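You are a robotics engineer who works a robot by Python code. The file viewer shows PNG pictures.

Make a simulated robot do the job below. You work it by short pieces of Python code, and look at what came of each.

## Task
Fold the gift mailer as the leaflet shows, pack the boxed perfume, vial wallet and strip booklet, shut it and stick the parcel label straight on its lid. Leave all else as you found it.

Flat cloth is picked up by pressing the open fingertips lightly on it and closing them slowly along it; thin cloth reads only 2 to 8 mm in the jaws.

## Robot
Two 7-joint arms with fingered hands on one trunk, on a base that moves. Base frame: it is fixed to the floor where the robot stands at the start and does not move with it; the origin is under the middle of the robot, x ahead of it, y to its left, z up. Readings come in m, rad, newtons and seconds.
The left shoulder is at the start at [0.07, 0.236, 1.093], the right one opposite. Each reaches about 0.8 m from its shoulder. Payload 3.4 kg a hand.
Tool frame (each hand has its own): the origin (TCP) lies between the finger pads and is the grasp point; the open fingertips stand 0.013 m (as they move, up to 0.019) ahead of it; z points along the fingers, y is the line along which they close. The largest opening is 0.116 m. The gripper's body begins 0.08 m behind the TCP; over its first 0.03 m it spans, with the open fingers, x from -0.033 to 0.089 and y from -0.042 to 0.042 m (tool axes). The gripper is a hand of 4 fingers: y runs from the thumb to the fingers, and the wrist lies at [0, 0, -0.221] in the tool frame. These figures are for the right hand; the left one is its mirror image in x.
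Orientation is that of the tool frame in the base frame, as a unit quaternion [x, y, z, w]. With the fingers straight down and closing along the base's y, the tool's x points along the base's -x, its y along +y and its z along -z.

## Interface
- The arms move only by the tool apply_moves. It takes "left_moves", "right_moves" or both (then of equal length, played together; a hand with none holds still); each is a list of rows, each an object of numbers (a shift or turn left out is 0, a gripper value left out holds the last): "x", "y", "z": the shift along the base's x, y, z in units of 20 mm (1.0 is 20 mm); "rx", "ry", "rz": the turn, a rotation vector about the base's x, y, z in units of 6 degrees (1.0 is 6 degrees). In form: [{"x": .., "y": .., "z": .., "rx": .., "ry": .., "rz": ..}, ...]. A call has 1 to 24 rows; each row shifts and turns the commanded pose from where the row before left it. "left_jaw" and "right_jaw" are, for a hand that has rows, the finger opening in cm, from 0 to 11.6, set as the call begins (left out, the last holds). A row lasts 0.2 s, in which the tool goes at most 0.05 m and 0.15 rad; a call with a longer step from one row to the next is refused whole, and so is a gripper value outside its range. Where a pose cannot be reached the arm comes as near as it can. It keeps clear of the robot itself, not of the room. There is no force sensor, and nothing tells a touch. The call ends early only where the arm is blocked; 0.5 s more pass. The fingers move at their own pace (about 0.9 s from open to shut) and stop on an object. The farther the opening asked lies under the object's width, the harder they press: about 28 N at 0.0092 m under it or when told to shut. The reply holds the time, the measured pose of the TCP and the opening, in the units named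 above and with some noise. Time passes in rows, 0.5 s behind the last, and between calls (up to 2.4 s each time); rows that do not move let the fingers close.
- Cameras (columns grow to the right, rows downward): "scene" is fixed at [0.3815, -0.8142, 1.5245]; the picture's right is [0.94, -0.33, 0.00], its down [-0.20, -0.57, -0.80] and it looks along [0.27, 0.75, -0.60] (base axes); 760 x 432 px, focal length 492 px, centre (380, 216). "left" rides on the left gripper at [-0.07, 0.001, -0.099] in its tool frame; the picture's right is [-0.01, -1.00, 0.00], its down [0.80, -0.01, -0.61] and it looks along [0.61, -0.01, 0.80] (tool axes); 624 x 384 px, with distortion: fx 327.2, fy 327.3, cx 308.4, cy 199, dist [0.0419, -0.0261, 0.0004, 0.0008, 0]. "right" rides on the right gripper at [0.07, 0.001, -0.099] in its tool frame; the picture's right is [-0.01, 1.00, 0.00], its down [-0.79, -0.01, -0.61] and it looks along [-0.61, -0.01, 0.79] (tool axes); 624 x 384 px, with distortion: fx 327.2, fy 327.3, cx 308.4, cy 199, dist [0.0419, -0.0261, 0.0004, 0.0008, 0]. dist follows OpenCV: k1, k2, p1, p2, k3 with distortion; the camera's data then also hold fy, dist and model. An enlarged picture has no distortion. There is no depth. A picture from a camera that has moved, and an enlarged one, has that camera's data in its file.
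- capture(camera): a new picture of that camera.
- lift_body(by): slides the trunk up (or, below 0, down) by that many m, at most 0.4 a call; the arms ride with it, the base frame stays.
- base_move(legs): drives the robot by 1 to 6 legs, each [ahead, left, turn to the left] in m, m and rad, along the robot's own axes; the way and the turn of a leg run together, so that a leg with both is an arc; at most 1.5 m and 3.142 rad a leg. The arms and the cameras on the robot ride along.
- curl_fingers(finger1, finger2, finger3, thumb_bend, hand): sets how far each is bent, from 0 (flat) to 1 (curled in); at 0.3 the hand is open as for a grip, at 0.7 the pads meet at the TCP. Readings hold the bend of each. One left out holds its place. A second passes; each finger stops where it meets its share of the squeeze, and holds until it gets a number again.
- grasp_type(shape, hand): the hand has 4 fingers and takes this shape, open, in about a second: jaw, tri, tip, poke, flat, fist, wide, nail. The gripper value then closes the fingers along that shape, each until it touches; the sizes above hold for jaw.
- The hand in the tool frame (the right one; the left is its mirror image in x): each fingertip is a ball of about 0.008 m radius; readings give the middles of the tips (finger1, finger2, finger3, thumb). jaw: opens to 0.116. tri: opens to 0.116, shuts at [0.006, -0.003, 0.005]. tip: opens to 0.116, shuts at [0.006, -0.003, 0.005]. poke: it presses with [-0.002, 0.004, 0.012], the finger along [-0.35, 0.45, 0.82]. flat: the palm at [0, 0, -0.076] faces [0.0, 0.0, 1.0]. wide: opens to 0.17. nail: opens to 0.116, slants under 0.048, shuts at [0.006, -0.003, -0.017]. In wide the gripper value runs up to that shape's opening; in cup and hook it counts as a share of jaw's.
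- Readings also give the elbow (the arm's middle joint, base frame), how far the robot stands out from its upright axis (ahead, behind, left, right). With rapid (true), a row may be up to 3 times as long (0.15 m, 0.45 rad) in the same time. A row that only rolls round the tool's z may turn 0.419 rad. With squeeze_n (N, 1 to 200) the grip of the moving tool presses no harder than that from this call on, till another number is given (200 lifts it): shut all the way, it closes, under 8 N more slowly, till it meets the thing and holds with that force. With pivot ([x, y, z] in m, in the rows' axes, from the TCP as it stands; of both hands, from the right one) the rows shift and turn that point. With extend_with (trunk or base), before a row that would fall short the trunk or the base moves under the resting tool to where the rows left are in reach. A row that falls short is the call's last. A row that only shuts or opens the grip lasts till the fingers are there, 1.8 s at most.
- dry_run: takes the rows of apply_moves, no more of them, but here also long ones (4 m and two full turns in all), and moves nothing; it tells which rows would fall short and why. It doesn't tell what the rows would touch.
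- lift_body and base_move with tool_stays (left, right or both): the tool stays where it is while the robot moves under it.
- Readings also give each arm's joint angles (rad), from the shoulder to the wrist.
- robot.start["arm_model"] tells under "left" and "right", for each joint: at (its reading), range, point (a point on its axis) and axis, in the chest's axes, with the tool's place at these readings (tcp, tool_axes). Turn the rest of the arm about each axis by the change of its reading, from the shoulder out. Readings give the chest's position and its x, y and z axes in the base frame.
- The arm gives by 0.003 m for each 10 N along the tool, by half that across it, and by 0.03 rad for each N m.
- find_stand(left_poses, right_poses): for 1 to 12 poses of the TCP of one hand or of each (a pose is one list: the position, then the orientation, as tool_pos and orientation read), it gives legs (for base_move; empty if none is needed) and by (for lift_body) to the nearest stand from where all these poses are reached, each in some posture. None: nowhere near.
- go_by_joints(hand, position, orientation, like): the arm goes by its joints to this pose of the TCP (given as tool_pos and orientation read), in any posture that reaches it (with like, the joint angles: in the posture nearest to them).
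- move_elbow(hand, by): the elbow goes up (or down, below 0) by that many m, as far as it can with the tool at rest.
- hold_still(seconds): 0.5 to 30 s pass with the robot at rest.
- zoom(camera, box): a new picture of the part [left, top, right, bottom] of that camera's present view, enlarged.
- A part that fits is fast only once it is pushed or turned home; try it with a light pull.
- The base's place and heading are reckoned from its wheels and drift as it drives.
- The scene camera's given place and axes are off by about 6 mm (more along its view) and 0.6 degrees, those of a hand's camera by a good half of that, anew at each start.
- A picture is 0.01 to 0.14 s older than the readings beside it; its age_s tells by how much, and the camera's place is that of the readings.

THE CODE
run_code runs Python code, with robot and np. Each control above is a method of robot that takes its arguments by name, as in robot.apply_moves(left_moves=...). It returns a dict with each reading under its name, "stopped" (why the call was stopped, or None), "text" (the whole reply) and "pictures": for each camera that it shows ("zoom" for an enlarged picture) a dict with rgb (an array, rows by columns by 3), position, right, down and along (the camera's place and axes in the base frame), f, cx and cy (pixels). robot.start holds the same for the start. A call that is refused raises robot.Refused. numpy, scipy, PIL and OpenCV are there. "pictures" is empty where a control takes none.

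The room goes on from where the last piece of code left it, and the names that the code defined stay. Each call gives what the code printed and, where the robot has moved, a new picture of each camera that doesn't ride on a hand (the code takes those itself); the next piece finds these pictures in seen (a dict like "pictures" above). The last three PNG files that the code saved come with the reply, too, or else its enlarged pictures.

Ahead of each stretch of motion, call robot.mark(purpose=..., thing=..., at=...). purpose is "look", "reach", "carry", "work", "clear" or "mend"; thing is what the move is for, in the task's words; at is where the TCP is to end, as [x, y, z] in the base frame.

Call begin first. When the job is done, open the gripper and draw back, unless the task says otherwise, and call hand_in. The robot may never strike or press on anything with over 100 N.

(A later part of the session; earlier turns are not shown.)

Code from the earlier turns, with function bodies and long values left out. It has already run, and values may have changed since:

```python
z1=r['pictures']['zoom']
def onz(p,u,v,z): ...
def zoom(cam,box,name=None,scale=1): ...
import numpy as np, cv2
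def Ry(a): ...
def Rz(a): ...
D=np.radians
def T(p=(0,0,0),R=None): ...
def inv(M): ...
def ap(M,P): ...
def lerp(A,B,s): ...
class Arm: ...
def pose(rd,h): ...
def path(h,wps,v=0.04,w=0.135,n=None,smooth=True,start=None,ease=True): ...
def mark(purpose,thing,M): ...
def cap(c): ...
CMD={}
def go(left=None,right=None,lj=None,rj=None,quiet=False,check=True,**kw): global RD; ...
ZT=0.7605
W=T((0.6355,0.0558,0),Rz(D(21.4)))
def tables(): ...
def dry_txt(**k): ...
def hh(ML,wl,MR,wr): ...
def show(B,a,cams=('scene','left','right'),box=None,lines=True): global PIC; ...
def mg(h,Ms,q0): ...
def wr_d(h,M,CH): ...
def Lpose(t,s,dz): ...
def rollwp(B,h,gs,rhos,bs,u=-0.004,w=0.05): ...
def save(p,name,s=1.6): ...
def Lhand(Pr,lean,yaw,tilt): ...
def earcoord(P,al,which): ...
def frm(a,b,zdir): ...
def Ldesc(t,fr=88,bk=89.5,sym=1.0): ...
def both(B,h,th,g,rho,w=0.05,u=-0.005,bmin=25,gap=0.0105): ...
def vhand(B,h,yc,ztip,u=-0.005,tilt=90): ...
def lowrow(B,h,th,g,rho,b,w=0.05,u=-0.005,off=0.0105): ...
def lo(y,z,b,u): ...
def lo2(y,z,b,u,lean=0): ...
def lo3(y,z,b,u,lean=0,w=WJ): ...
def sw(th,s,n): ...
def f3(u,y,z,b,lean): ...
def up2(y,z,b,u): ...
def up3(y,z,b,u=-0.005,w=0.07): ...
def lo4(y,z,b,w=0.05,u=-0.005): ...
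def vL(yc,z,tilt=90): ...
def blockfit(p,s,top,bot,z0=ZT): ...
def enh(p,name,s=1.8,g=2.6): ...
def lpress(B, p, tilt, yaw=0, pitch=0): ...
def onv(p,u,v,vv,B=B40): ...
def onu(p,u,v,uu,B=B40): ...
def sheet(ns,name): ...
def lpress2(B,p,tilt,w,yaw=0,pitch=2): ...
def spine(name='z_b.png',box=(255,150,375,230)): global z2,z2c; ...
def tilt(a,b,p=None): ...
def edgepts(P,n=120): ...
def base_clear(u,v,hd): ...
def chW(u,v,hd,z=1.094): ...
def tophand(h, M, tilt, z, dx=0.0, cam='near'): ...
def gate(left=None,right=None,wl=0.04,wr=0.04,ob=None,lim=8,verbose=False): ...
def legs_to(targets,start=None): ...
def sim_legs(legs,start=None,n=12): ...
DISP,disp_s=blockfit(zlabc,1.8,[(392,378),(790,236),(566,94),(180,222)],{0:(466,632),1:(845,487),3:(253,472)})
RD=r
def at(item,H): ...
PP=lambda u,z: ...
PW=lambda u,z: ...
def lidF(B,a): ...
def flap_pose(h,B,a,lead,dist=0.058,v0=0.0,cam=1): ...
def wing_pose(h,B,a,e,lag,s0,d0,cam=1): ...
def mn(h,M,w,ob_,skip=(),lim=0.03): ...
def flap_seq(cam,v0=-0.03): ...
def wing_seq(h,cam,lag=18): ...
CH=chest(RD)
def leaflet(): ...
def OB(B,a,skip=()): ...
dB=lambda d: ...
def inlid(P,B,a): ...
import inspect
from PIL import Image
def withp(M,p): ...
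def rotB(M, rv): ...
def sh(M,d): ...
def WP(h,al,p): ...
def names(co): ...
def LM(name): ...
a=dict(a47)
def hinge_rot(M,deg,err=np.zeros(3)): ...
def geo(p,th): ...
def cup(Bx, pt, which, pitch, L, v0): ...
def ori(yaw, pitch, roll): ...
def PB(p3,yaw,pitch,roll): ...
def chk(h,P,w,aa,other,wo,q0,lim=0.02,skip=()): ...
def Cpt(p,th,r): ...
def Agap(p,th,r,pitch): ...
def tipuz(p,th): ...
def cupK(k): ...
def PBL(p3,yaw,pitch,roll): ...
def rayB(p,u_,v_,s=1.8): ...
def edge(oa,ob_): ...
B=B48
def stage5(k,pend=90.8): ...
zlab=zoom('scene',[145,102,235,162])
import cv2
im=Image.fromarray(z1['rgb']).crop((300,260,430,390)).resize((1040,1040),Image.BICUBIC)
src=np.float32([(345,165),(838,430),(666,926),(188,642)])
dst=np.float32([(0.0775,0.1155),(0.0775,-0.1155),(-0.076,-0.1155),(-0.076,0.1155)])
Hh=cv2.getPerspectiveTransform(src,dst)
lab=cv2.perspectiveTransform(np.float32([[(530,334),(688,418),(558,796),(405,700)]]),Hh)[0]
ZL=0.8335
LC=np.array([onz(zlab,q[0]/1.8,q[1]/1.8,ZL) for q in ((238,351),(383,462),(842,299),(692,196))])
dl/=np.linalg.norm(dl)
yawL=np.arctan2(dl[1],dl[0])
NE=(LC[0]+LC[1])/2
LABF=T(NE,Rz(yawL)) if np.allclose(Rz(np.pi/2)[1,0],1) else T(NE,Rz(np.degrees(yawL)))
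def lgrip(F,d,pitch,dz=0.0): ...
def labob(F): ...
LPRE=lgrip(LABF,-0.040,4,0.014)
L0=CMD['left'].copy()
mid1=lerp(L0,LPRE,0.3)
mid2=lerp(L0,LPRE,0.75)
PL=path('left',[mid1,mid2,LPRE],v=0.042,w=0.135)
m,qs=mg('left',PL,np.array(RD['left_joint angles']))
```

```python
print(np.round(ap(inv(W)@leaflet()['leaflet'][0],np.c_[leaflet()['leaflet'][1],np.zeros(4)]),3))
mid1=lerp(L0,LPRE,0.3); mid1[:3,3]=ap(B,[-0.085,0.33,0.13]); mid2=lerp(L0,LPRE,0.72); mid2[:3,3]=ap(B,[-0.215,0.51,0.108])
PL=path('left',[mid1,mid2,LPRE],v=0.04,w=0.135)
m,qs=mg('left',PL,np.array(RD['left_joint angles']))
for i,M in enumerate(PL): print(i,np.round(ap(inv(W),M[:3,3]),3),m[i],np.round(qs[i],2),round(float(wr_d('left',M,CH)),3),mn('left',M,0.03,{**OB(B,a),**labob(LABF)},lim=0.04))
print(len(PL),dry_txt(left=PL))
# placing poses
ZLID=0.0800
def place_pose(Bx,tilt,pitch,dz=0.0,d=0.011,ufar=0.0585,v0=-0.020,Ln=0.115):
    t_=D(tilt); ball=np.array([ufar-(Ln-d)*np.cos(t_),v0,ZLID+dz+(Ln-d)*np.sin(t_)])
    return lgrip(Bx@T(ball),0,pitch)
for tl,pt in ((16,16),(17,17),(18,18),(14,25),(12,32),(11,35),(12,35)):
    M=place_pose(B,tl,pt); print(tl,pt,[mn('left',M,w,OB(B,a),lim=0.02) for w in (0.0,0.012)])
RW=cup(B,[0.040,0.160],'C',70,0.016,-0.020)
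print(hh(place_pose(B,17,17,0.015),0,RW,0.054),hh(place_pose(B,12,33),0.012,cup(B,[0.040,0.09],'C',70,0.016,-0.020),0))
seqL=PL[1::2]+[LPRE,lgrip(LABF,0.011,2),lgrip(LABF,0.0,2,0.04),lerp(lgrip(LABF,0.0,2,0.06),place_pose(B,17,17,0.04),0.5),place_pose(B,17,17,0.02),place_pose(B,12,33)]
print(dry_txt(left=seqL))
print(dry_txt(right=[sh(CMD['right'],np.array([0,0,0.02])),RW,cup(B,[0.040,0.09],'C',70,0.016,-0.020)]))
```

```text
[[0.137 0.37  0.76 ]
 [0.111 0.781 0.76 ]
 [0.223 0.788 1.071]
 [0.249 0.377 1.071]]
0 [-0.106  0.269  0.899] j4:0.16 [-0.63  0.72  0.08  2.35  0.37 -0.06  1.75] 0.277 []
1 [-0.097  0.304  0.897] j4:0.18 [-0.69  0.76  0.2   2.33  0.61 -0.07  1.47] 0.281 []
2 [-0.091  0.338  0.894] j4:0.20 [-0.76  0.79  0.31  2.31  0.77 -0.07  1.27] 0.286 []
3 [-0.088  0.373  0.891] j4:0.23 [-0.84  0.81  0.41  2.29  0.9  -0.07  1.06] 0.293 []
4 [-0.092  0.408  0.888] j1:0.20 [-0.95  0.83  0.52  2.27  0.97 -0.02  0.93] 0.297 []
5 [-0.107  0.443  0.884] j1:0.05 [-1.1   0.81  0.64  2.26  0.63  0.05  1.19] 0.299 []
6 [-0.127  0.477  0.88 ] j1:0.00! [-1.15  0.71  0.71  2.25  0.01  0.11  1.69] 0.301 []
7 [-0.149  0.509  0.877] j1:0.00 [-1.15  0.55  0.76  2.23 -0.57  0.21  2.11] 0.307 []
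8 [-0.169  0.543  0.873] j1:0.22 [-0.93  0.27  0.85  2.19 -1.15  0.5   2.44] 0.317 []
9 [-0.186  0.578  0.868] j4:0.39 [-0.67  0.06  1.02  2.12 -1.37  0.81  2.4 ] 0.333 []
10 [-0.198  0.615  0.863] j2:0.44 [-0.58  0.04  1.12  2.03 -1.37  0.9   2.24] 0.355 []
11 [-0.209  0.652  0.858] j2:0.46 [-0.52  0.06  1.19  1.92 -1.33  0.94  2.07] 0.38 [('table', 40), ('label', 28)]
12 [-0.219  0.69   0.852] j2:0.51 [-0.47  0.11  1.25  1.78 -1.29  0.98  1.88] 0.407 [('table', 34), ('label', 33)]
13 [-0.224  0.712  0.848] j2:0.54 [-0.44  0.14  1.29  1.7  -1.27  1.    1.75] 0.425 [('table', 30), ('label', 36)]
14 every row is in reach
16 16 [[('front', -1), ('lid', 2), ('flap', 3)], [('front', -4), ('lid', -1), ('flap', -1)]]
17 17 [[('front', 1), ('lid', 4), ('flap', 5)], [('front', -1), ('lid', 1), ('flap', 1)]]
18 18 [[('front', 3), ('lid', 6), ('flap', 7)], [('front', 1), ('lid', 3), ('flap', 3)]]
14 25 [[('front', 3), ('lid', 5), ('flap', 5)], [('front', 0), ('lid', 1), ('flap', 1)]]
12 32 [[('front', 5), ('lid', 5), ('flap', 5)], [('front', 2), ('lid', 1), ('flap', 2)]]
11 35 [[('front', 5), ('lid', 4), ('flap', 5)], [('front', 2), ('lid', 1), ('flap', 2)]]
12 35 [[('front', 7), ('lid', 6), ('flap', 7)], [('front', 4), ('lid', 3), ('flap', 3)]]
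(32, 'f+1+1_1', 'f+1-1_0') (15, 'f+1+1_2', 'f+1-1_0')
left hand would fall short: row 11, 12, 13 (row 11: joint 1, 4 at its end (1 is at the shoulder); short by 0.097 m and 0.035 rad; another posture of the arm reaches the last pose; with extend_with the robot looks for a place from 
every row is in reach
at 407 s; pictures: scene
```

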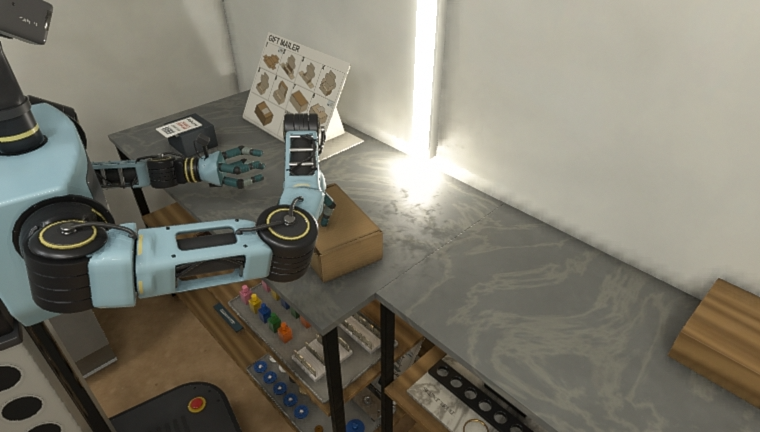

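```python
G0=lgrip(LABF,0.011,2); UP=lgrip(LABF,0.011,4,0.035); PRE=place_pose(B,18,18,0.015)
c1=lerp(UP,PRE,0.25); c1[:3,3]=ap(B,[-0.15,0.52,0.125]); c2=lerp(UP,PRE,0.6); c2[:3,3]=ap(B,[-0.055,0.33,0.135]); c3=lerp(UP,PRE,0.9); c3[:3,3]=ap(B,[-0.04,0.14,0.14])
PC_=path('left',[c1,c2,c3,PRE],v=0.045,w=0.135,start=UP)
m,qs2=mg('left',[G0,UP]+PC_,qs[-1])
for i,M in enumerate([G0,UP]+PC_): print(i,np.round(ap(inv(B),M[:3,3]),3),m[i],np.round(qs2[i],2),round(float(wr_d('left',M,CH)),3),np.round(ap(inv(W),ap(M,[0,0,0.108])),3))
seqL=PL[1::3]+[LPRE,G0,UP]+PC_[1::2]+[PRE,place_pose(B,12,35)]
print(len(seqL),dry_txt(left=seqL))
RW=cup(B,[0.036,0.160],'C',80,0.016,-0.020); RP=cup(B,[0.046,0.09],'C',80,0.016,-0.020)
print(hh(PRE,0,RW,0.054),hh(place_pose(B,12,35),0.012,RP,0),wr_d('right',RP,CH),wr_d('right',RW,CH))
print(dry_txt(right=[sh(CMD['right'],np.array([0,0,0.02])),RW,RP]))
```

```text
0 [-0.226  0.649  0.073] j2:0.63 [-0.36  0.22  1.17  1.57 -1.24  0.9   1.67] 0.449 [-0.065  0.724  0.83 ]
1 [-0.226  0.649  0.108] j2:0.65 [-0.41  0.25  1.19  1.69 -1.33  0.88  1.86] 0.426 [-0.065  0.724  0.861]
2 [-0.212  0.627  0.112] j2:0.61 [-0.41  0.21  1.15  1.79 -1.4   0.84  1.92] 0.407 [-0.055  0.699  0.864]
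3 [-0.189  0.59   0.117] j2:0.55 [-0.44  0.15  1.07  1.93 -1.51  0.78  2.03] 0.377 [-0.04   0.656  0.867]
4 [-0.167  0.551  0.122] j4:0.46 [-0.43  0.1   1.    2.05 -1.66  0.75  2.14] 0.349 [-0.024  0.613  0.87 ]
5 [-0.146  0.513  0.126] j4:0.36 [-0.39  0.02  0.92  2.16 -1.84  0.76  2.24] 0.325 [-0.01   0.57   0.872]
6 [-0.124  0.475  0.128] j4:0.28 [-0.34 -0.06  0.84  2.24 -2.02  0.79  2.32] 0.305 [0.005 0.526 0.872]
7 [-0.101  0.437  0.13 ] j4:0.22 [-0.3  -0.13  0.74  2.3  -2.2   0.81  2.38] 0.29 [0.021 0.483 0.873]
8 [-0.08   0.398  0.132] j4:0.18 [-0.26 -0.2   0.62  2.34 -2.38  0.82  2.44] 0.28 [0.035 0.44  0.873]
9 [-0.063  0.357  0.134] j2:0.13 [-0.25 -0.27  0.49  2.37 -2.55  0.82  2.49] 0.273 [0.045 0.395 0.873]
10 [-0.052  0.315  0.136] j2:0.06 [-0.26 -0.34  0.35  2.39 -2.72  0.81  2.53] 0.266 [0.048 0.349 0.872]
11 [-0.046  0.271  0.137] j2:0.00! [-0.29 -0.4   0.2   2.41 -2.86  0.8   2.57] 0.261 [0.046 0.303 0.872]
12 [-0.043  0.227  0.139] j2:0.00! [-0.34 -0.4   0.05  2.42 -2.86  0.78  2.6 ] 0.261 [0.041 0.257 0.871]
13 [-0.041  0.183  0.14 ] j2:0.00! [-0.41 -0.4  -0.11  2.43 -2.86  0.76  2.63] 0.266 [0.034 0.212 0.87 ]
14 [-0.04   0.139  0.14 ] j2:0.00! [-0.51 -0.4  -0.27  2.42 -2.86  0.73  2.61] 0.277 [0.027 0.167 0.87 ]
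15 [-0.04   0.094  0.139] j2:0.00! [-0.7  -0.4  -0.43  2.39 -2.86  0.66  2.5 ] 0.295 [0.02  0.122 0.867]
16 [-0.041  0.05   0.136] j2:0.00! [-1.02 -0.4  -0.64  2.38 -2.86  0.53  2.2 ] 0.317 [0.011 0.078 0.864]
17 [-0.042  0.006  0.131] j1:0.00! [-1.15 -0.4  -0.74  2.29 -2.86  0.38  1.95] 0.344 [0.002 0.034 0.859]
18 [-0.044 -0.02   0.128] j1:0.00! [-1.15 -0.4  -0.75  2.22 -2.86  0.29  1.85] 0.361 [-0.005  0.009  0.855]
18 every row is in reach
(34, 'f+1+1_2', 'f+1-1_2') (28, 'f-1+1_2', 'f-1-1_0') 0.5258941312053768 0.5182296901647544
every row is in reach
at 407 s; pictures: scene
```

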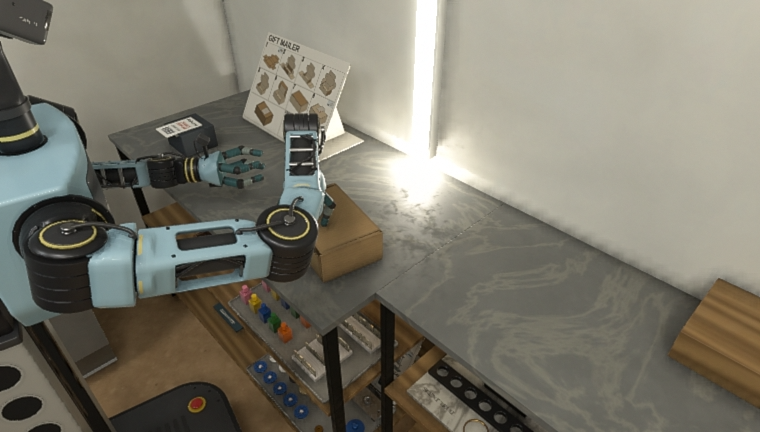

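```python
def PBL2(p3,yaw,pitch,roll): return B@T(p3,ori(yaw,pitch,-roll)@np.diag([-1,-1,1.]))
print(np.round(inv(B)@PBL2([0,0,0],14,4,90),3))
for (y1,p1,y2,p2) in ((-22,14,0,12),(-25,18,-5,14),(-30,12,-10,8)):
    mid1=PBL2([-0.07,0.32,0.105],y1,p1,15); mid2=PBL2([-0.20,0.50,0.09],y2,p2,60)
    PL=path('left',[mid1,mid2,LPRE],v=0.04,w=0.135)
    m,qs=mg('left',PL+[G0,UP]+PC_+[place_pose(B,12,35)],np.array(RD['left_joint angles']))
    print(y1,p1,y2,p2,len(PL),dry_txt(left=PL))
    for i,M in enumerate(PL+[G0,UP]+PC_):
        if i<len(PL) or i%3==0: print(i,np.round(ap(inv(W),M[:3,3]),3),m[i],np.round(qs[i],2),round(float(wr_d('left',M,CH)),3),mn('left',M,0.03,{**OB(B,a),**labob(LABF)},lim=0.03) if i<len(PL) else '')
```

```text
[[-0.242  0.068  0.968  0.   ]
 [ 0.97   0.017  0.241  0.   ]
 [-0.     0.998 -0.07   0.   ]
 [ 0.     0.     0.     1.   ]]
-22 14 0 12 15 every row is in reach
0 [-0.106  0.269  0.894] j4:0.18 [-0.63  0.78  0.08  2.33  0.44 -0.05  1.75] 0.282 []
1 [-0.094  0.302  0.882] j4:0.23 [-0.7   0.92  0.19  2.28  0.76 -0.03  1.51] 0.294 []
2 [-0.083  0.336  0.872] j4:0.29 [-0.81  1.06  0.31  2.22  0.92  0.01  1.41] 0.309 []
3 [-0.073  0.371  0.865] j1:0.19 [-0.96  1.16  0.45  2.16  0.8   0.04  1.54] 0.323 []
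4 [-0.076  0.405  0.861] j1:0.05 [-1.1   1.14  0.6   2.14  0.5   0.06  1.75] 0.328 []
5 [-0.09   0.436  0.857] j1:0.00! [-1.15  1.04  0.68  2.15  0.15  0.08  1.95] 0.326 []
6 [-0.109  0.467  0.855] j1:0.00! [-1.15  0.91  0.72  2.16 -0.22  0.12  2.14] 0.324 []
7 [-0.131  0.497  0.853] j1:0.00! [-1.15  0.74  0.74  2.16 -0.55  0.2   2.29] 0.324 []
8 [-0.152  0.527  0.852] j1:0.10 [-1.05  0.5   0.77  2.14 -0.94  0.36  2.43] 0.329 []
9 [-0.17   0.56   0.851] j1:0.41 [-0.74  0.17  0.92  2.09 -1.34  0.74  2.5 ] 0.34 []
10 [-0.184  0.594  0.85 ] j2:0.48 [-0.61  0.08  1.04  2.02 -1.39  0.88  2.35] 0.356 []
11 [-0.196  0.627  0.849] j2:0.48 [-0.55  0.07  1.13  1.95 -1.36  0.93  2.19] 0.373 []
12 [-0.208  0.66   0.848] j2:0.49 [-0.51  0.09  1.19  1.86 -1.33  0.96  2.03] 0.392 [('label', 26)]
13 [-0.218  0.693  0.848] j2:0.52 [-0.46  0.12  1.25  1.76 -1.29  0.98  1.86] 0.412 []
14 [-0.224  0.712  0.848] j2:0.54 [-0.44  0.14  1.29  1.7  -1.27  0.99  1.75] 0.425 []
15 [-0.173  0.716  0.834] j2:0.63 [-0.36  0.22  1.17  1.57 -1.24  0.9   1.67] 0.449 
18 [-0.147  0.651  0.878] j2:0.55 [-0.44  0.15  1.07  1.93 -1.51  0.78  2.03] 0.377 
21 [-0.101  0.527  0.889] j4:0.28 [-0.34 -0.06  0.84  2.24 -2.02  0.79  2.32] 0.305 
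24 [-0.061  0.401  0.894] j2:0.13 [-0.25 -0.27  0.49  2.37 -2.55  0.82  2.49] 0.273 
27 [-0.063  0.269  0.899] j2:0.00! [-0.34 -0.4   0.05  2.42 -2.86  0.78  2.6 ] 0.261 
30 [-0.082  0.138  0.899] j2:0.00! [-0.7  -0.4  -0.43  2.39 -2.86  0.66  2.5 ] 0.295 
33 [-0.106  0.026  0.889] j1:0.00! [-1.15 -0.4  -0.75  2.22 -2.86  0.29  1.85] 0.361 
-25 18 -5 14 15 every row is in reach
0 [-0.106  0.269  0.893] j4:0.18 [-0.63  0.81  0.09  2.33  0.47 -0.06  1.75] 0.281 []
1 [-0.094  0.303  0.882] j4:0.23 [-0.72  0.99  0.22  2.28  0.84 -0.05  1.5 ] 0.293 []
2 [-0.083  0.337  0.871] j1:0.23 [-0.92  1.19  0.42  2.22  0.99  0.01  1.44] 0.309 []
3 [-0.073  0.373  0.864] j1:0.00! [-1.15  1.27  0.66  2.15  0.36  0.06  2.07] 0.326 []
4 [-0.077  0.408  0.86 ] j1:0.00! [-1.15  1.19  0.77  2.13 -0.29  0.11  2.59] 0.333 []
5 [-0.093  0.441  0.857] j1:0.00! [-1.15  1.05  0.78  2.13 -0.6   0.17  2.71] 0.333 []
6 [-0.114  0.472  0.855] j1:0.00! [-1.15  0.88  0.77  2.12 -0.78  0.26  2.67] 0.332 []
7 [-0.135  0.503  0.853] j1:0.11 [-1.04  0.64  0.78  2.11 -1.04  0.44  2.68] 0.335 []
8 [-0.156  0.534  0.852] j7:0.34 [-0.72  0.27  0.9   2.08 -1.38  0.83  2.66] 0.342 []
9 [-0.174  0.568  0.85 ] j4:0.49 [-0.6   0.15  1.02  2.03 -1.41  0.98  2.49] 0.355 []
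10 [-0.187  0.602  0.849] j2:0.52 [-0.56  0.12  1.1   1.96 -1.38  1.01  2.32] 0.37 []
11 [-0.199  0.634  0.849] j2:0.52 [-0.53  0.11  1.16  1.89 -1.35  1.02  2.16] 0.385 []
12 [-0.209  0.665  0.848] j2:0.52 [-0.49  0.12  1.22  1.82 -1.32  1.02  2.01] 0.4 [('label', 27)]
13 [-0.219  0.695  0.848] j2:0.53 [-0.46  0.13  1.26  1.75 -1.29  1.01  1.85] 0.416 []
14 [-0.224  0.712  0.848] j2:0.54 [-0.44  0.14  1.29  1.7  -1.27  1.    1.75] 0.425 []
15 [-0.173  0.716  0.834] j2:0.63 [-0.36  0.22  1.17  1.57 -1.24  0.9   1.67] 0.449 
18 [-0.147  0.651  0.878] j2:0.55 [-0.44  0.15  1.07  1.93 -1.51  0.78  2.03] 0.377 
21 [-0.101  0.527  0.889] j4:0.28 [-0.34 -0.06  0.84  2.24 -2.02  0.79  2.32] 0.305 
24 [-0.061  0.401  0.894] j2:0.13 [-0.25 -0.27  0.49  2.37 -2.55  0.82  2.49] 0.273 
27 [-0.063  0.269  0.899] j2:0.00! [-0.34 -0.4   0.05  2.42 -2.86  0.78  2.6 ] 0.261 
30 [-0.082  0.138  0.899] j2:0.00! [-0.7  -0.4  -0.43  2.39 -2.86  0.66  2.5 ] 0.295 
33 [-0.106  0.026  0.889] j1:0.00! [-1.15 -0.4  -0.75  2.22 -2.86  0.29  1.85] 0.361 
-30 12 -10 8 15 every row is in reach
0 [-0.105  0.27   0.893] j4:0.20 [-0.64  0.83  0.08  2.31  0.46 -0.    1.77] 0.287 []
1 [-0.093  0.305  0.881] j4:0.29 [-0.75  1.09  0.2   2.22  0.72  0.12  1.64] 0.309 []
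2 [-0.081  0.341  0.87 ] j1:0.25 [-0.9   1.21  0.36  2.12  0.43  0.21  1.97] 0.333 []
3 [-0.072  0.379  0.864] j1:0.18 [-0.98  1.22  0.48  2.03  0.05  0.28  2.28] 0.355 []
4 [-0.08   0.416  0.859] j1:0.13 [-1.02  1.11  0.58  2.   -0.24  0.34  2.41] 0.362 []
5 [-0.096  0.448  0.857] j1:0.14 [-1.02  0.95  0.64  1.99 -0.48  0.42  2.45] 0.362 []
6 [-0.116  0.477  0.854] j1:0.19 [-0.96  0.75  0.69  1.99 -0.72  0.53  2.47] 0.362 []
7 [-0.138  0.507  0.853] j1:0.32 [-0.83  0.5   0.77  1.98 -0.98  0.71  2.47] 0.365 []
8 [-0.158  0.538  0.851] j1:0.46 [-0.69  0.3   0.89  1.95 -1.14  0.91  2.4 ] 0.372 []
9 [-0.175  0.572  0.85 ] j1:0.54 [-0.62  0.21  1.    1.89 -1.17  1.01  2.26] 0.384 []
10 [-0.189  0.607  0.849] j2:0.57 [-0.57  0.17  1.09  1.84 -1.19  1.05  2.14] 0.396 []
11 [-0.2    0.638  0.849] j2:0.55 [-0.53  0.15  1.16  1.79 -1.21  1.06  2.03] 0.406 [('table', 29), ('label', 29)]
12 [-0.21   0.668  0.848] j2:0.55 [-0.49  0.14  1.21  1.75 -1.23  1.05  1.92] 0.414 [('table', 29), ('label', 26)]
13 [-0.219  0.696  0.848] j2:0.54 [-0.46  0.14  1.26  1.72 -1.26  1.02  1.82] 0.421 [('table', 30)]
14 [-0.224  0.712  0.848] j2:0.54 [-0.44  0.14  1.28  1.7  -1.27  0.99  1.75] 0.425 []
15 [-0.173  0.716  0.834] j2:0.63 [-0.36  0.22  1.17  1.57 -1.24  0.9   1.67] 0.449 
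18 [-0.147  0.651  0.878] j2:0.55 [-0.44  0.15  1.07  1.93 -1.51  0.78  2.03] 0.377 
21 [-0.101  0.527  0.889] j4:0.28 [-0.34 -0.06  0.84  2.24 -2.02  0.79  2.32] 0.305 
24 [-0.061  0.401  0.894] j2:0.13 [-0.25 -0.27  0.49  2.37 -2.55  0.82  2.49] 0.273 
27 [-0.063  0.269  0.899] j2:0.00! [-0.34 -0.4   0.05  2.42 -2.86  0.78  2.6 ] 0.261 
30 [-0.082  0.138  0.899] j2:0.00! [-0.7  -0.4  -0.43  2.39 -2.86  0.66  2.5 ] 0.295 
33 [-0.106  0.026  0.889] j1:0.00! [-1.15 -0.4  -0.75  2.22 -2.86  0.29  1.85] 0.361
at 407 s; pictures: scene
```

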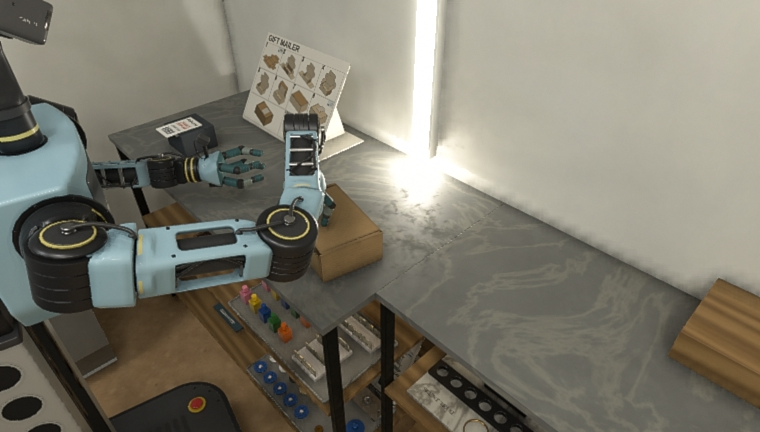

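```python
mid1=PBL2([-0.075,0.32,0.115],-28,10,15); mid2=PBL2([-0.205,0.50,0.098],-8,7,60)
PL=path('left',[mid1,mid2,LPRE],v=0.04,w=0.135)
c1=PBL2([-0.17,0.52,0.125],-5,5,90); c2=PBL2([-0.075,0.32,0.13],-24,10,90); c3=PBL2([-0.045,0.13,0.135],-14,16,90)
PC_=path('left',[c1,c2,c3,PRE],v=0.045,w=0.135,start=UP)
full=PL+[G0,UP]+PC_+[place_pose(B,12,35)]
m,qs=mg('left',full,np.array(RD['left_joint angles']))
for i,M in enumerate(full): print(i,np.round(ap(inv(W),M[:3,3]),3),m[i],np.round(qs[i],2),round(float(wr_d('left',M,CH)),3),mn('left',M,0.03,{**OB(B,a),**labob(LABF)},lim=0.03) if i<len(PL) else '')
seqL=PL[1::2]+[LPRE,G0,UP]+PC_[1::2]+[PRE,place_pose(B,12,35)]
print(len(seqL),dry_txt(left=seqL))
rr_=robot.dry_run(left_moves=[{'y':1.0}]); print({k:v for k,v in rr_.items() if k!='pictures'})
```

```text
0 [-0.106  0.27   0.895] j4:0.20 [-0.64  0.82  0.09  2.32  0.45 -0.01  1.76] 0.285 []
1 [-0.094  0.306  0.887] j4:0.27 [-0.76  1.05  0.22  2.24  0.72  0.11  1.63] 0.304 []
2 [-0.084  0.343  0.879] j1:0.24 [-0.91  1.16  0.39  2.16  0.46  0.19  1.92] 0.325 []
3 [-0.078  0.381  0.874] j1:0.15 [-1.    1.15  0.52  2.08  0.08  0.25  2.23] 0.343 []
4 [-0.086  0.417  0.87 ] j1:0.10 [-1.05  1.05  0.61  2.05 -0.21  0.31  2.37] 0.349 []
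5 [-0.103  0.448  0.867] j1:0.11 [-1.05  0.9   0.66  2.05 -0.46  0.38  2.42] 0.35 []
6 [-0.122  0.477  0.865] j1:0.16 [-0.99  0.7   0.71  2.05 -0.71  0.49  2.46] 0.35 []
7 [-0.143  0.506  0.863] j1:0.29 [-0.86  0.46  0.79  2.03 -0.97  0.68  2.48] 0.353 []
8 [-0.163  0.537  0.861] j1:0.44 [-0.72  0.26  0.9   2.   -1.13  0.87  2.42] 0.361 []
9 [-0.179  0.57   0.858] j1:0.52 [-0.63  0.17  1.01  1.94 -1.17  0.98  2.29] 0.374 []
10 [-0.192  0.604  0.855] j2:0.55 [-0.58  0.15  1.09  1.88 -1.19  1.03  2.16] 0.388 []
11 [-0.202  0.636  0.853] j2:0.54 [-0.53  0.13  1.16  1.82 -1.21  1.04  2.04] 0.4 []
12 [-0.212  0.666  0.851] j2:0.53 [-0.5   0.13  1.22  1.77 -1.24  1.04  1.93] 0.41 [('label', 27)]
13 [-0.219  0.695  0.849] j2:0.54 [-0.46  0.14  1.26  1.73 -1.26  1.02  1.82] 0.42 []
14 [-0.224  0.712  0.848] j2:0.54 [-0.44  0.14  1.28  1.7  -1.27  0.99  1.75] 0.425 []
15 [-0.173  0.716  0.834] j2:0.63 [-0.36  0.22  1.17  1.57 -1.24  0.9   1.67] 0.449 
16 [-0.173  0.716  0.869] j2:0.65 [-0.41  0.25  1.19  1.69 -1.33  0.88  1.86] 0.426 
17 [-0.167  0.691  0.873] j2:0.63 [-0.41  0.23  1.17  1.74 -1.33  0.92  1.87] 0.416 
18 [-0.157  0.649  0.879] j2:0.62 [-0.43  0.21  1.13  1.82 -1.32  0.96  1.89] 0.401 
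19 [-0.147  0.607  0.884] j2:0.61 [-0.45  0.2   1.07  1.89 -1.33  0.98  1.91] 0.385 
20 [-0.135  0.565  0.886] j4:0.55 [-0.47  0.2   0.99  1.96 -1.35  0.97  1.94] 0.369 
21 [-0.122  0.523  0.887] j4:0.49 [-0.48  0.22  0.91  2.02 -1.38  0.96  1.97] 0.356 
22 [-0.108  0.482  0.888] j4:0.45 [-0.48  0.26  0.81  2.06 -1.43  0.94  2.02] 0.347 
23 [-0.095  0.44   0.889] j4:0.41 [-0.46  0.3   0.71  2.1  -1.49  0.91  2.08] 0.338 
24 [-0.084  0.398  0.89 ] j4:0.37 [-0.44  0.32  0.6   2.14 -1.58  0.86  2.16] 0.328 
25 [-0.078  0.355  0.891] j4:0.31 [-0.39  0.26  0.49  2.21 -1.75  0.85  2.25] 0.312 
26 [-0.076  0.311  0.892] j4:0.23 [-0.33  0.1   0.39  2.28 -2.01  0.9   2.33] 0.293 
27 [-0.075  0.268  0.894] j4:0.16 [-0.31 -0.06  0.26  2.35 -2.3   0.92  2.42] 0.276 
28 [-0.077  0.224  0.895] j4:0.12 [-0.31 -0.2   0.09  2.39 -2.6   0.91  2.5 ] 0.266 
29 [-0.081  0.181  0.895] j5:0.00! [-0.35 -0.38 -0.08  2.39 -2.86  0.87  2.52] 0.267 
30 [-0.086  0.137  0.895] j2:0.00! [-0.43 -0.4  -0.26  2.36 -2.86  0.8   2.57] 0.28 
31 [-0.092  0.094  0.893] j2:0.00! [-0.62 -0.4  -0.45  2.33 -2.86  0.7   2.53] 0.304 
32 [-0.1    0.051  0.891] j2:0.00! [-1.14 -0.4  -0.74  2.32 -2.86  0.46  2.04] 0.337 
33 [-0.106  0.026  0.889] j1:0.00! [-1.15 -0.4  -0.75  2.22 -2.86  0.29  1.85] 0.361 
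34 [-0.108  0.026  0.864] j2:0.00! [-0.43 -0.4  -0.75  2.45 -2.86  1.21  3.  ] 0.367 
20 left hand would fall short: row 17, 18, 19, 20 (row 17: joint 1, 2 at its end (1 is at the shoulder); short by 0.015 m and 0.017 rad; another posture of the arm reaches the last pose; with extend_with the robot looks for a place f
{'stopped': None, 'text': 'every row is in reach\nleft fingertips at the last pose, as now bent (base frame): [[0.449, 0.289, 0.919], [0.45, 0.289, 0.881], [0.439, 0.238, 0.881], [0.44, 0.238, 0.919]]', 'every row is in reach': '', 'left fingertips at the last pose, as now bent (base frame)': [[0.449, 0.289, 0.919], [0.45, 0.289, 0.881], [0.439, 0.238, 0.881], [0.44, 0.238, 0.919]]}
at 407 s; pictures: scene
```

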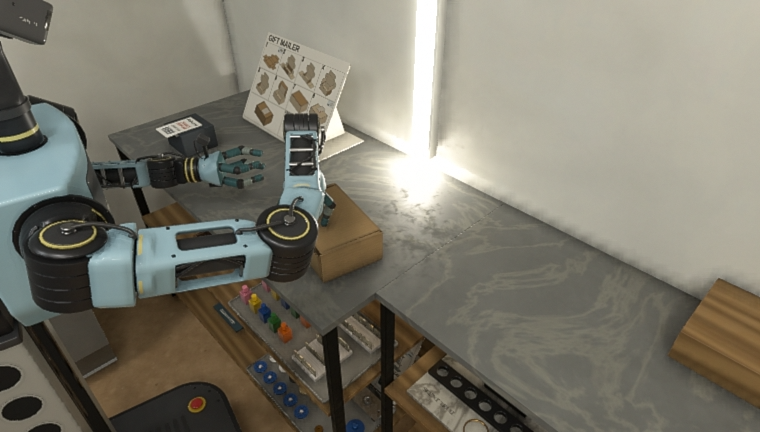

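```python
retA=path('left',[c1,c2,c3,PRE],v=0.045,w=0.135,start=UP)
d1=lerp(UP,PRE,0.25); d1[:3,3]=ap(B,[-0.15,0.52,0.125]); d2=lerp(UP,PRE,0.6); d2[:3,3]=ap(B,[-0.055,0.33,0.135]); d3=lerp(UP,PRE,0.9); d3[:3,3]=ap(B,[-0.04,0.14,0.14])
retB=path('left',[d1,d2,d3,PRE],v=0.045,w=0.135,start=UP)
outs={}
for nm,(z1_,y1,p1,r1,z2_,y2,p2,r2) in {'flat':(0.13,-13,1,27,0.108,3,3,65),'p20':(0.11,-15,20,25,0.09,5,18,65),'p30':(0.10,-15,30,25,0.085,5,25,65),'p30y':(0.10,-5,30,25,0.085,10,25,65),'p20y':(0.11,0,20,25,0.09,14,15,65)}.items():
    P_=path('left',[PBL2([-0.075,0.33,z1_],y1,p1,r1),PBL2([-0.21,0.51,z2_],y2,p2,r2),LPRE],v=0.04,w=0.135); outs[nm]=P_
    res=[]
    for ret in (retA,retB):
        s_q=P_[0::2]+[LPRE,G0,UP]+ret[1::2]+[PRE,place_pose(B,12,35)]
        res.append((len(s_q),dry_txt(left=s_q)[:70]))
    m,qs=mg('left',P_,np.array(RD['left_joint angles']))
    print(nm,len(P_),dry_txt(left=P_)[:80],res,np.round(qs[-1],2),round(min(float(wr_d('left',M,CH)) for M in P_),3))
```

```text
flat 15 every row is in reach [(21, 'every row is in reach'), (21, 'every row is in reach')] [-0.44  0.14  1.28  1.7  -1.26  0.99  1.75] 0.28
p20 15 every row is in reach [(21, 'left hand would fall short: row 18 (row 18: the arm would meet the rob'), (21, 'every row is in reach')] [-0.24  0.1   1.42  1.7   1.67 -1.18 -1.35] 0.275
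p30 16 every row is in reach [(21, 'left hand would fall short: row 18 (row 18: the arm would meet the rob'), (21, 'every row is in reach')] [-0.24  0.1   1.42  1.7   1.67 -1.18 -1.35] 0.27
p30y 17 every row is in reach [(22, 'left hand would fall short: row 20 (row 20: the arm would meet the rob'), (22, 'every row is in reach')] [-0.24  0.1   1.42  1.7   1.67 -1.18 -1.35] 0.259
p20y 16 every row is in reach [(21, 'left hand would fall short: row 19 (row 19: the arm would meet the rob'), (21, 'every row is in reach')] [-0.24  0.1   1.42  1.7   1.67 -1.17 -1.35] 0.258
at 407 s; pictures: scene
```

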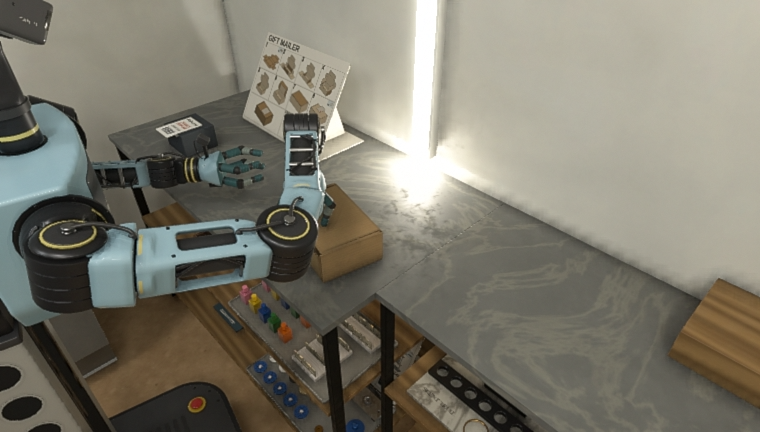

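```python
PL=outs['p20']
for i,M in enumerate(PL):
    c_=mn('left',M,0.036,{**OB(B,a),**labob(LABF)},lim=0.035)
    if c_: print(i,c_)
R1=sh(CMD['right'],np.array([0,0,0.007])); R2=sh(CMD['right'],np.array([0,0,0.022]))
PR=[R1,R2]+path('right',[RW],v=0.02,w=0.1,start=R2); PR=PR+[PR[-1]]*(len(PL)-len(PR))
print(dry_txt(left=PL,right=PR))
if gate(left=PL,right=PR,wl=0.036,wr=0.054):
    mark('reach','parcel label',LPRE)
    r=go(left=PL,right=PR,lj=0.028)
    show(B,a,cams=('scene','right'),box=[290,170,400,285],lines=True)
    cl=cap('left'); enh(cl,'cl.png')
```

```text
12 [('table', 33), ('label', 31)]
13 [('table', 30)]
14 [('table', 29)]
every row is in reach
left pos [0.1687 0.6362 0.8474] err mm [ 1.4 -1.3 -0.4] deg [-0.2 -0.2 -0.3] w 0.0291 q [-0.56  0.17  1.21  1.72  2.01 -0.89 -1.42]
right pos [0.6114 0.0594 0.9244] err mm [-1.7  0.3 -1.6] deg [-0.3  0.1 -0.2] w 0.0536 q [ 1.52  0.16 -1.31  1.14  1.27 -1.68  0.96]
t 411.0 stopped None chest z 1.094
at 411 s; pictures: scene, v_scene.png, v_right.png, cl.png
```

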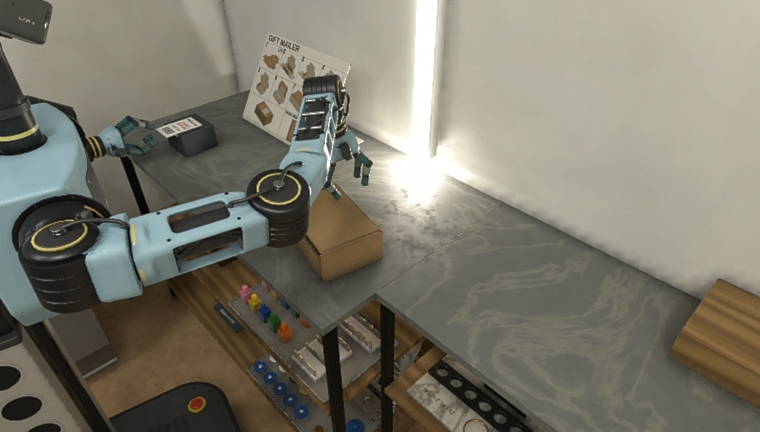

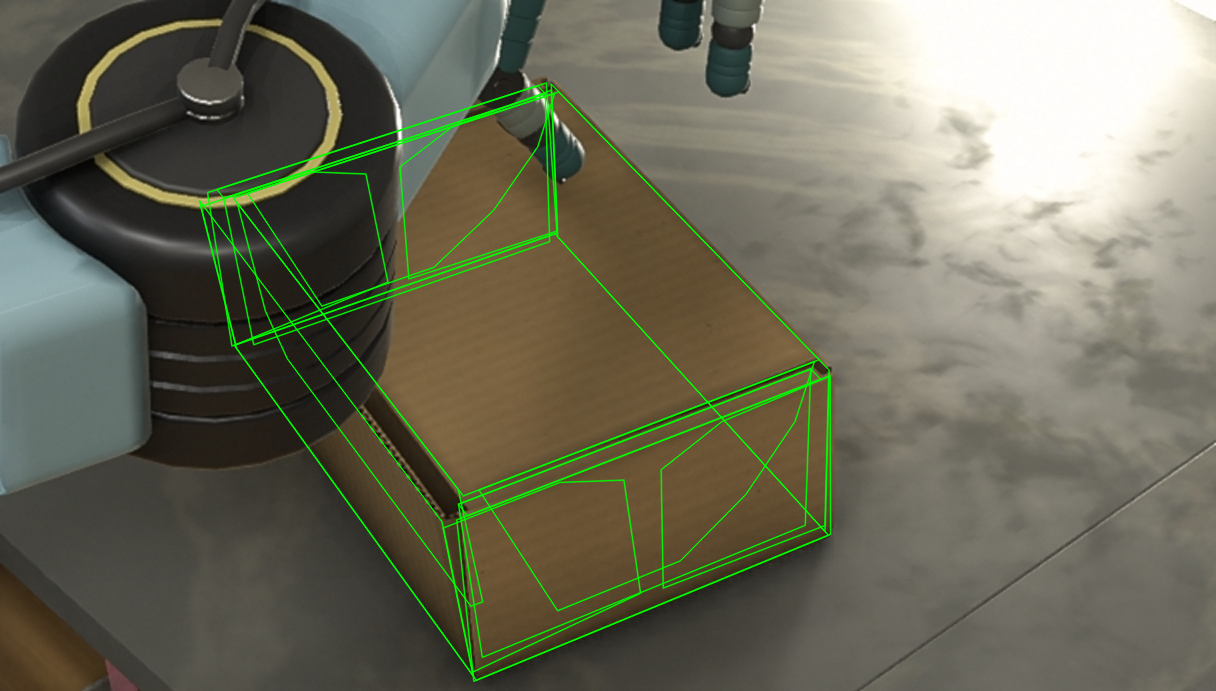

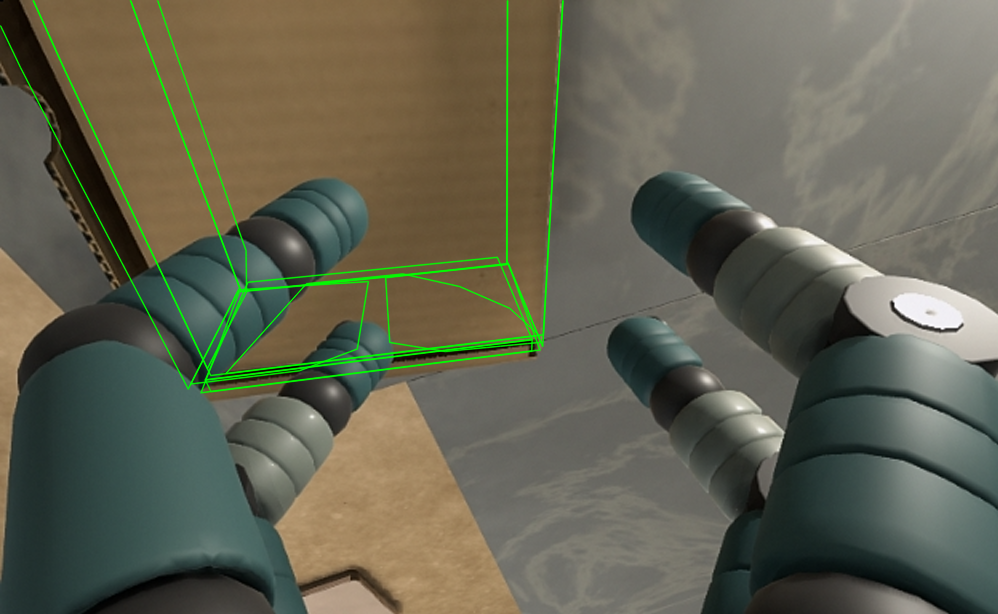

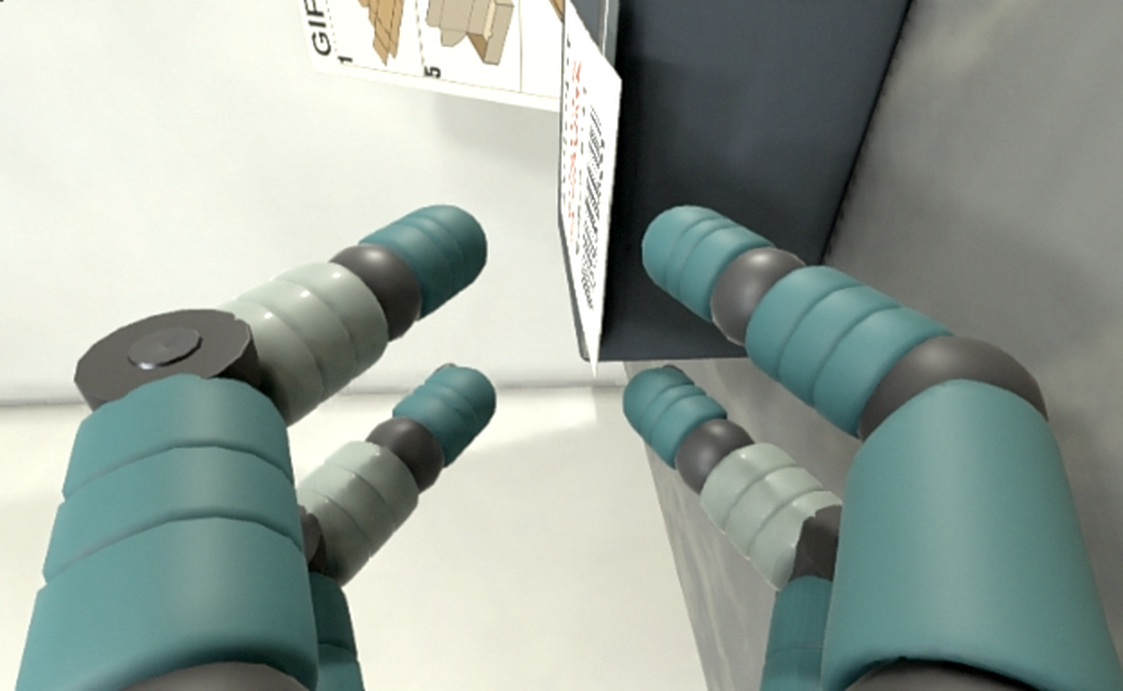

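```python
zl1=zoom('left',[230,0,430,230]); enh(zl1,'zl1.png')
zs1=zoom('scene',[110,100,220,165]); enh(zs1,'zs1.png')
print(zl1['rgb'].shape, RD['left_fingertips'])
```

```text
(382, 624, 3) [[-0.0188, 0.0229, 0.0051], [0.0186, 0.0223, 0.0045], [0.0179, -0.0214, 0.0044], [-0.0196, -0.0223, 0.003]]
at 411 s; pictures: zl1.png, zs1.png
```

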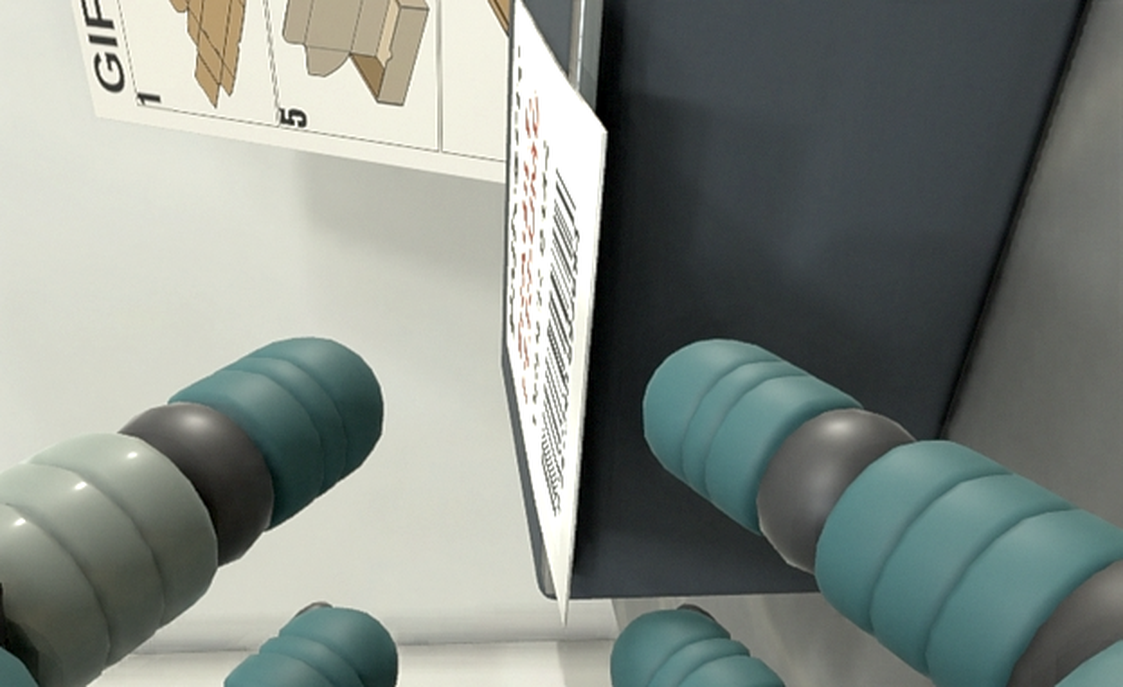

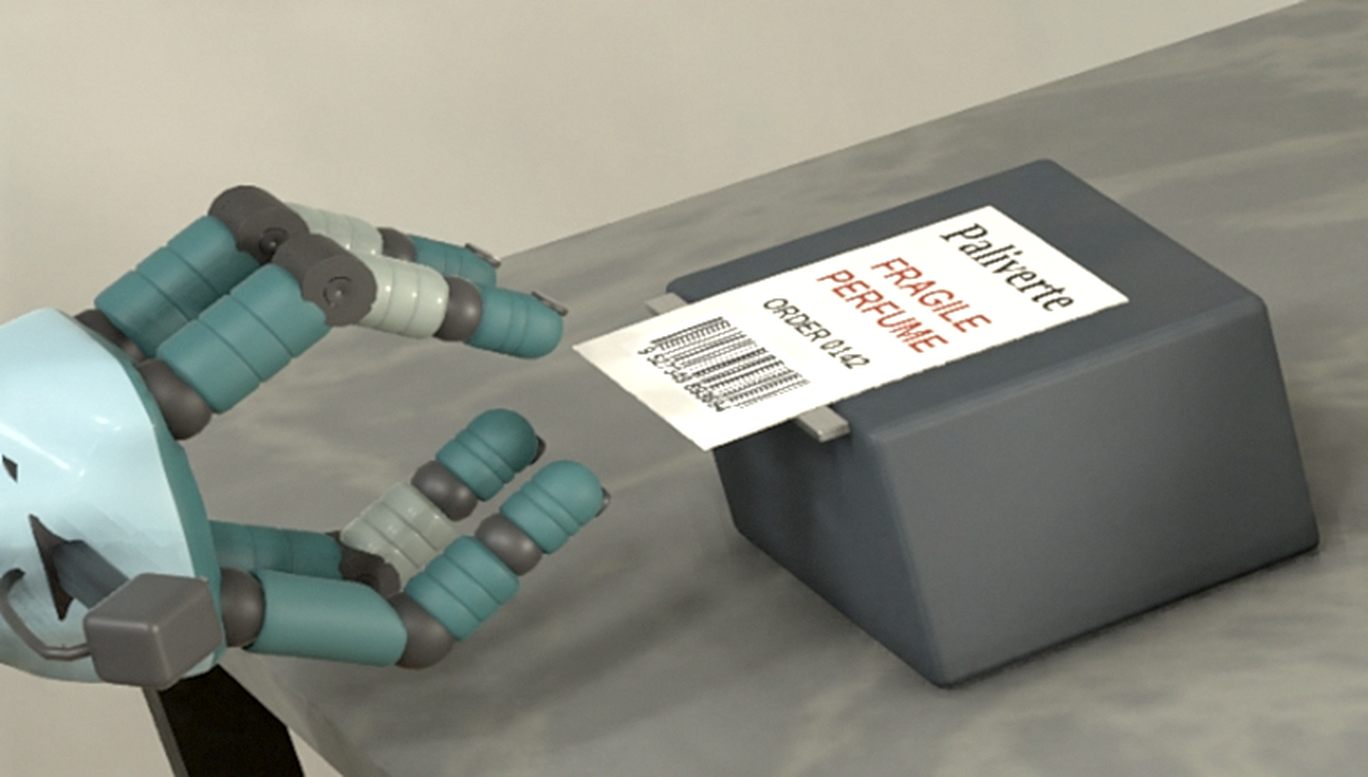

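```python
from scipy.optimize import least_squares
def pj(p,P,s=1.8):
    d=np.atleast_2d(P)-np.array(p['position']); z=d@np.array(p['along'])
    return np.stack([p['cx']+p['f']*(d@np.array(p['right']))/z,p['cy']+p['f']*(d@np.array(p['down']))/z],1)*s
Ml=pose(RD,'left'); TP=ap(Ml,np.array([[-0.019,0.0222,0.0043],[0.019,0.0222,0.0043],[0.019,-0.0222,0.0043],[-0.019,-0.0222,0.0043]]))
oS=np.array([(533,327),(467,268),(503,441),(568,494)]); oL=np.array([(312,408),(343,662),(667,664),(716,410)])
dS=oS-pj(zs1,TP); dLc=oL-pj(zl1,TP); print(np.round(dS),np.round(dLc))
cS=np.array([(572,347),(707,450),(1129,300),(992,206)])-dS.mean(0); cLc=np.array([(565,624),(606,132),(514,-5),(507,342)])-dLc.mean(0)
def labc(x): 
    F=LABF@T(x[:3],Rz(x[3])); Ln,Wd=x[4],x[5]
    return F,ap(F,np.array([(0,Wd/2,0),(0,-Wd/2,0),(Ln,-Wd/2,0),(Ln,Wd/2,0)]))
def res(x):
    F,c=labc(x); return np.r_[((pj(zs1,c)-cS)/3.5).ravel(),((pj(zl1,c)-cLc)/6*np.array([1,1,0.3,1])[:,None]).ravel()]
so=least_squares(res,[0,0,0,0,0.115,0.076]); print(np.round(so.x,4),np.degrees(so.x[3]),np.round(so.fun,1))
print(np.round(ap(inv(LABF),Ml[:3,3]),4),np.round(ap(inv(LABF),CMD['left'][:3,3]),4))
```

```text
[[ 45. -18.]
 [ 47. -27.]
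 [ 43. -20.]
 [ 40. -18.]] [[15. 17.]
 [13. 16.]
 [12. 16.]
 [26. 17.]]
[-0.014  -0.0069  0.0022 -0.0177  0.1133  0.0752] -1.01666057265838 [ 0.1  0.1 -0.5 -0.2  0.6  0.4 -0.1  0.5  0.3 -0.1 -1.8 -0.1  0.5  0.4
  1.9  0.5]
[-0.0433 -0.0018  0.0139] [-0.044   0.      0.0143]
at 411 s; pictures: none, as the robot has not moved
```

```python
LAB2,_c=labc(so.x); LAB2=LABF@T(so.x[:3],Rz(so.x[3]*0.7))
eH=Ml[:3,3]-CMD['left'][:3,3]; print(np.round(eH,4))
G0=sh(lgrip(LAB2,0.010,1),-0.5*eH); Gm=sh(lgrip(LAB2,-0.012,2,0.003),-0.5*eH)
P=path('left',[Gm,G0],v=0.011,w=0.1); print(len(P))
for M in P: print(np.round(ap(inv(LAB2),M[:3,3]),4),mn('left',M,0.028,{**tables(),**labob(LAB2)},lim=0.02))
mark('reach','parcel label',G0)
r=go(left=P)
zl2=zoom('left',[180,0,460,330]); enh(zl2,'zl2.png')
zs2=zoom('scene',[110,100,220,165]); enh(zs2,'zs2.png')
```

```text
[ 0.0014 -0.0013 -0.0004]
5
[-0.0259  0.0047  0.0086] []
[-0.0183  0.0016  0.004 ] [('label', 16)]
[-0.0094 -0.0005  0.0017] [('table', 19), ('label', 13)]
[0.     0.     0.0005] [('table', 17), ('label', 13)]
[0.0057 0.0009 0.0003] [('table', 17), ('label', 13), ('dispT', 17), ('dispF', 17)]
left pos [0.2037 0.6464 0.8353] err mm [ 1.6 -1.1 -0.6] deg [-0.2  0.2 -0.1] w 0.0291 q [-0.45  0.2   1.15  1.64  2.   -0.88 -1.5 ]
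t 412.4 stopped None chest z 1.094
at 412 s; pictures: scene, zl2.png, zs2.png
```

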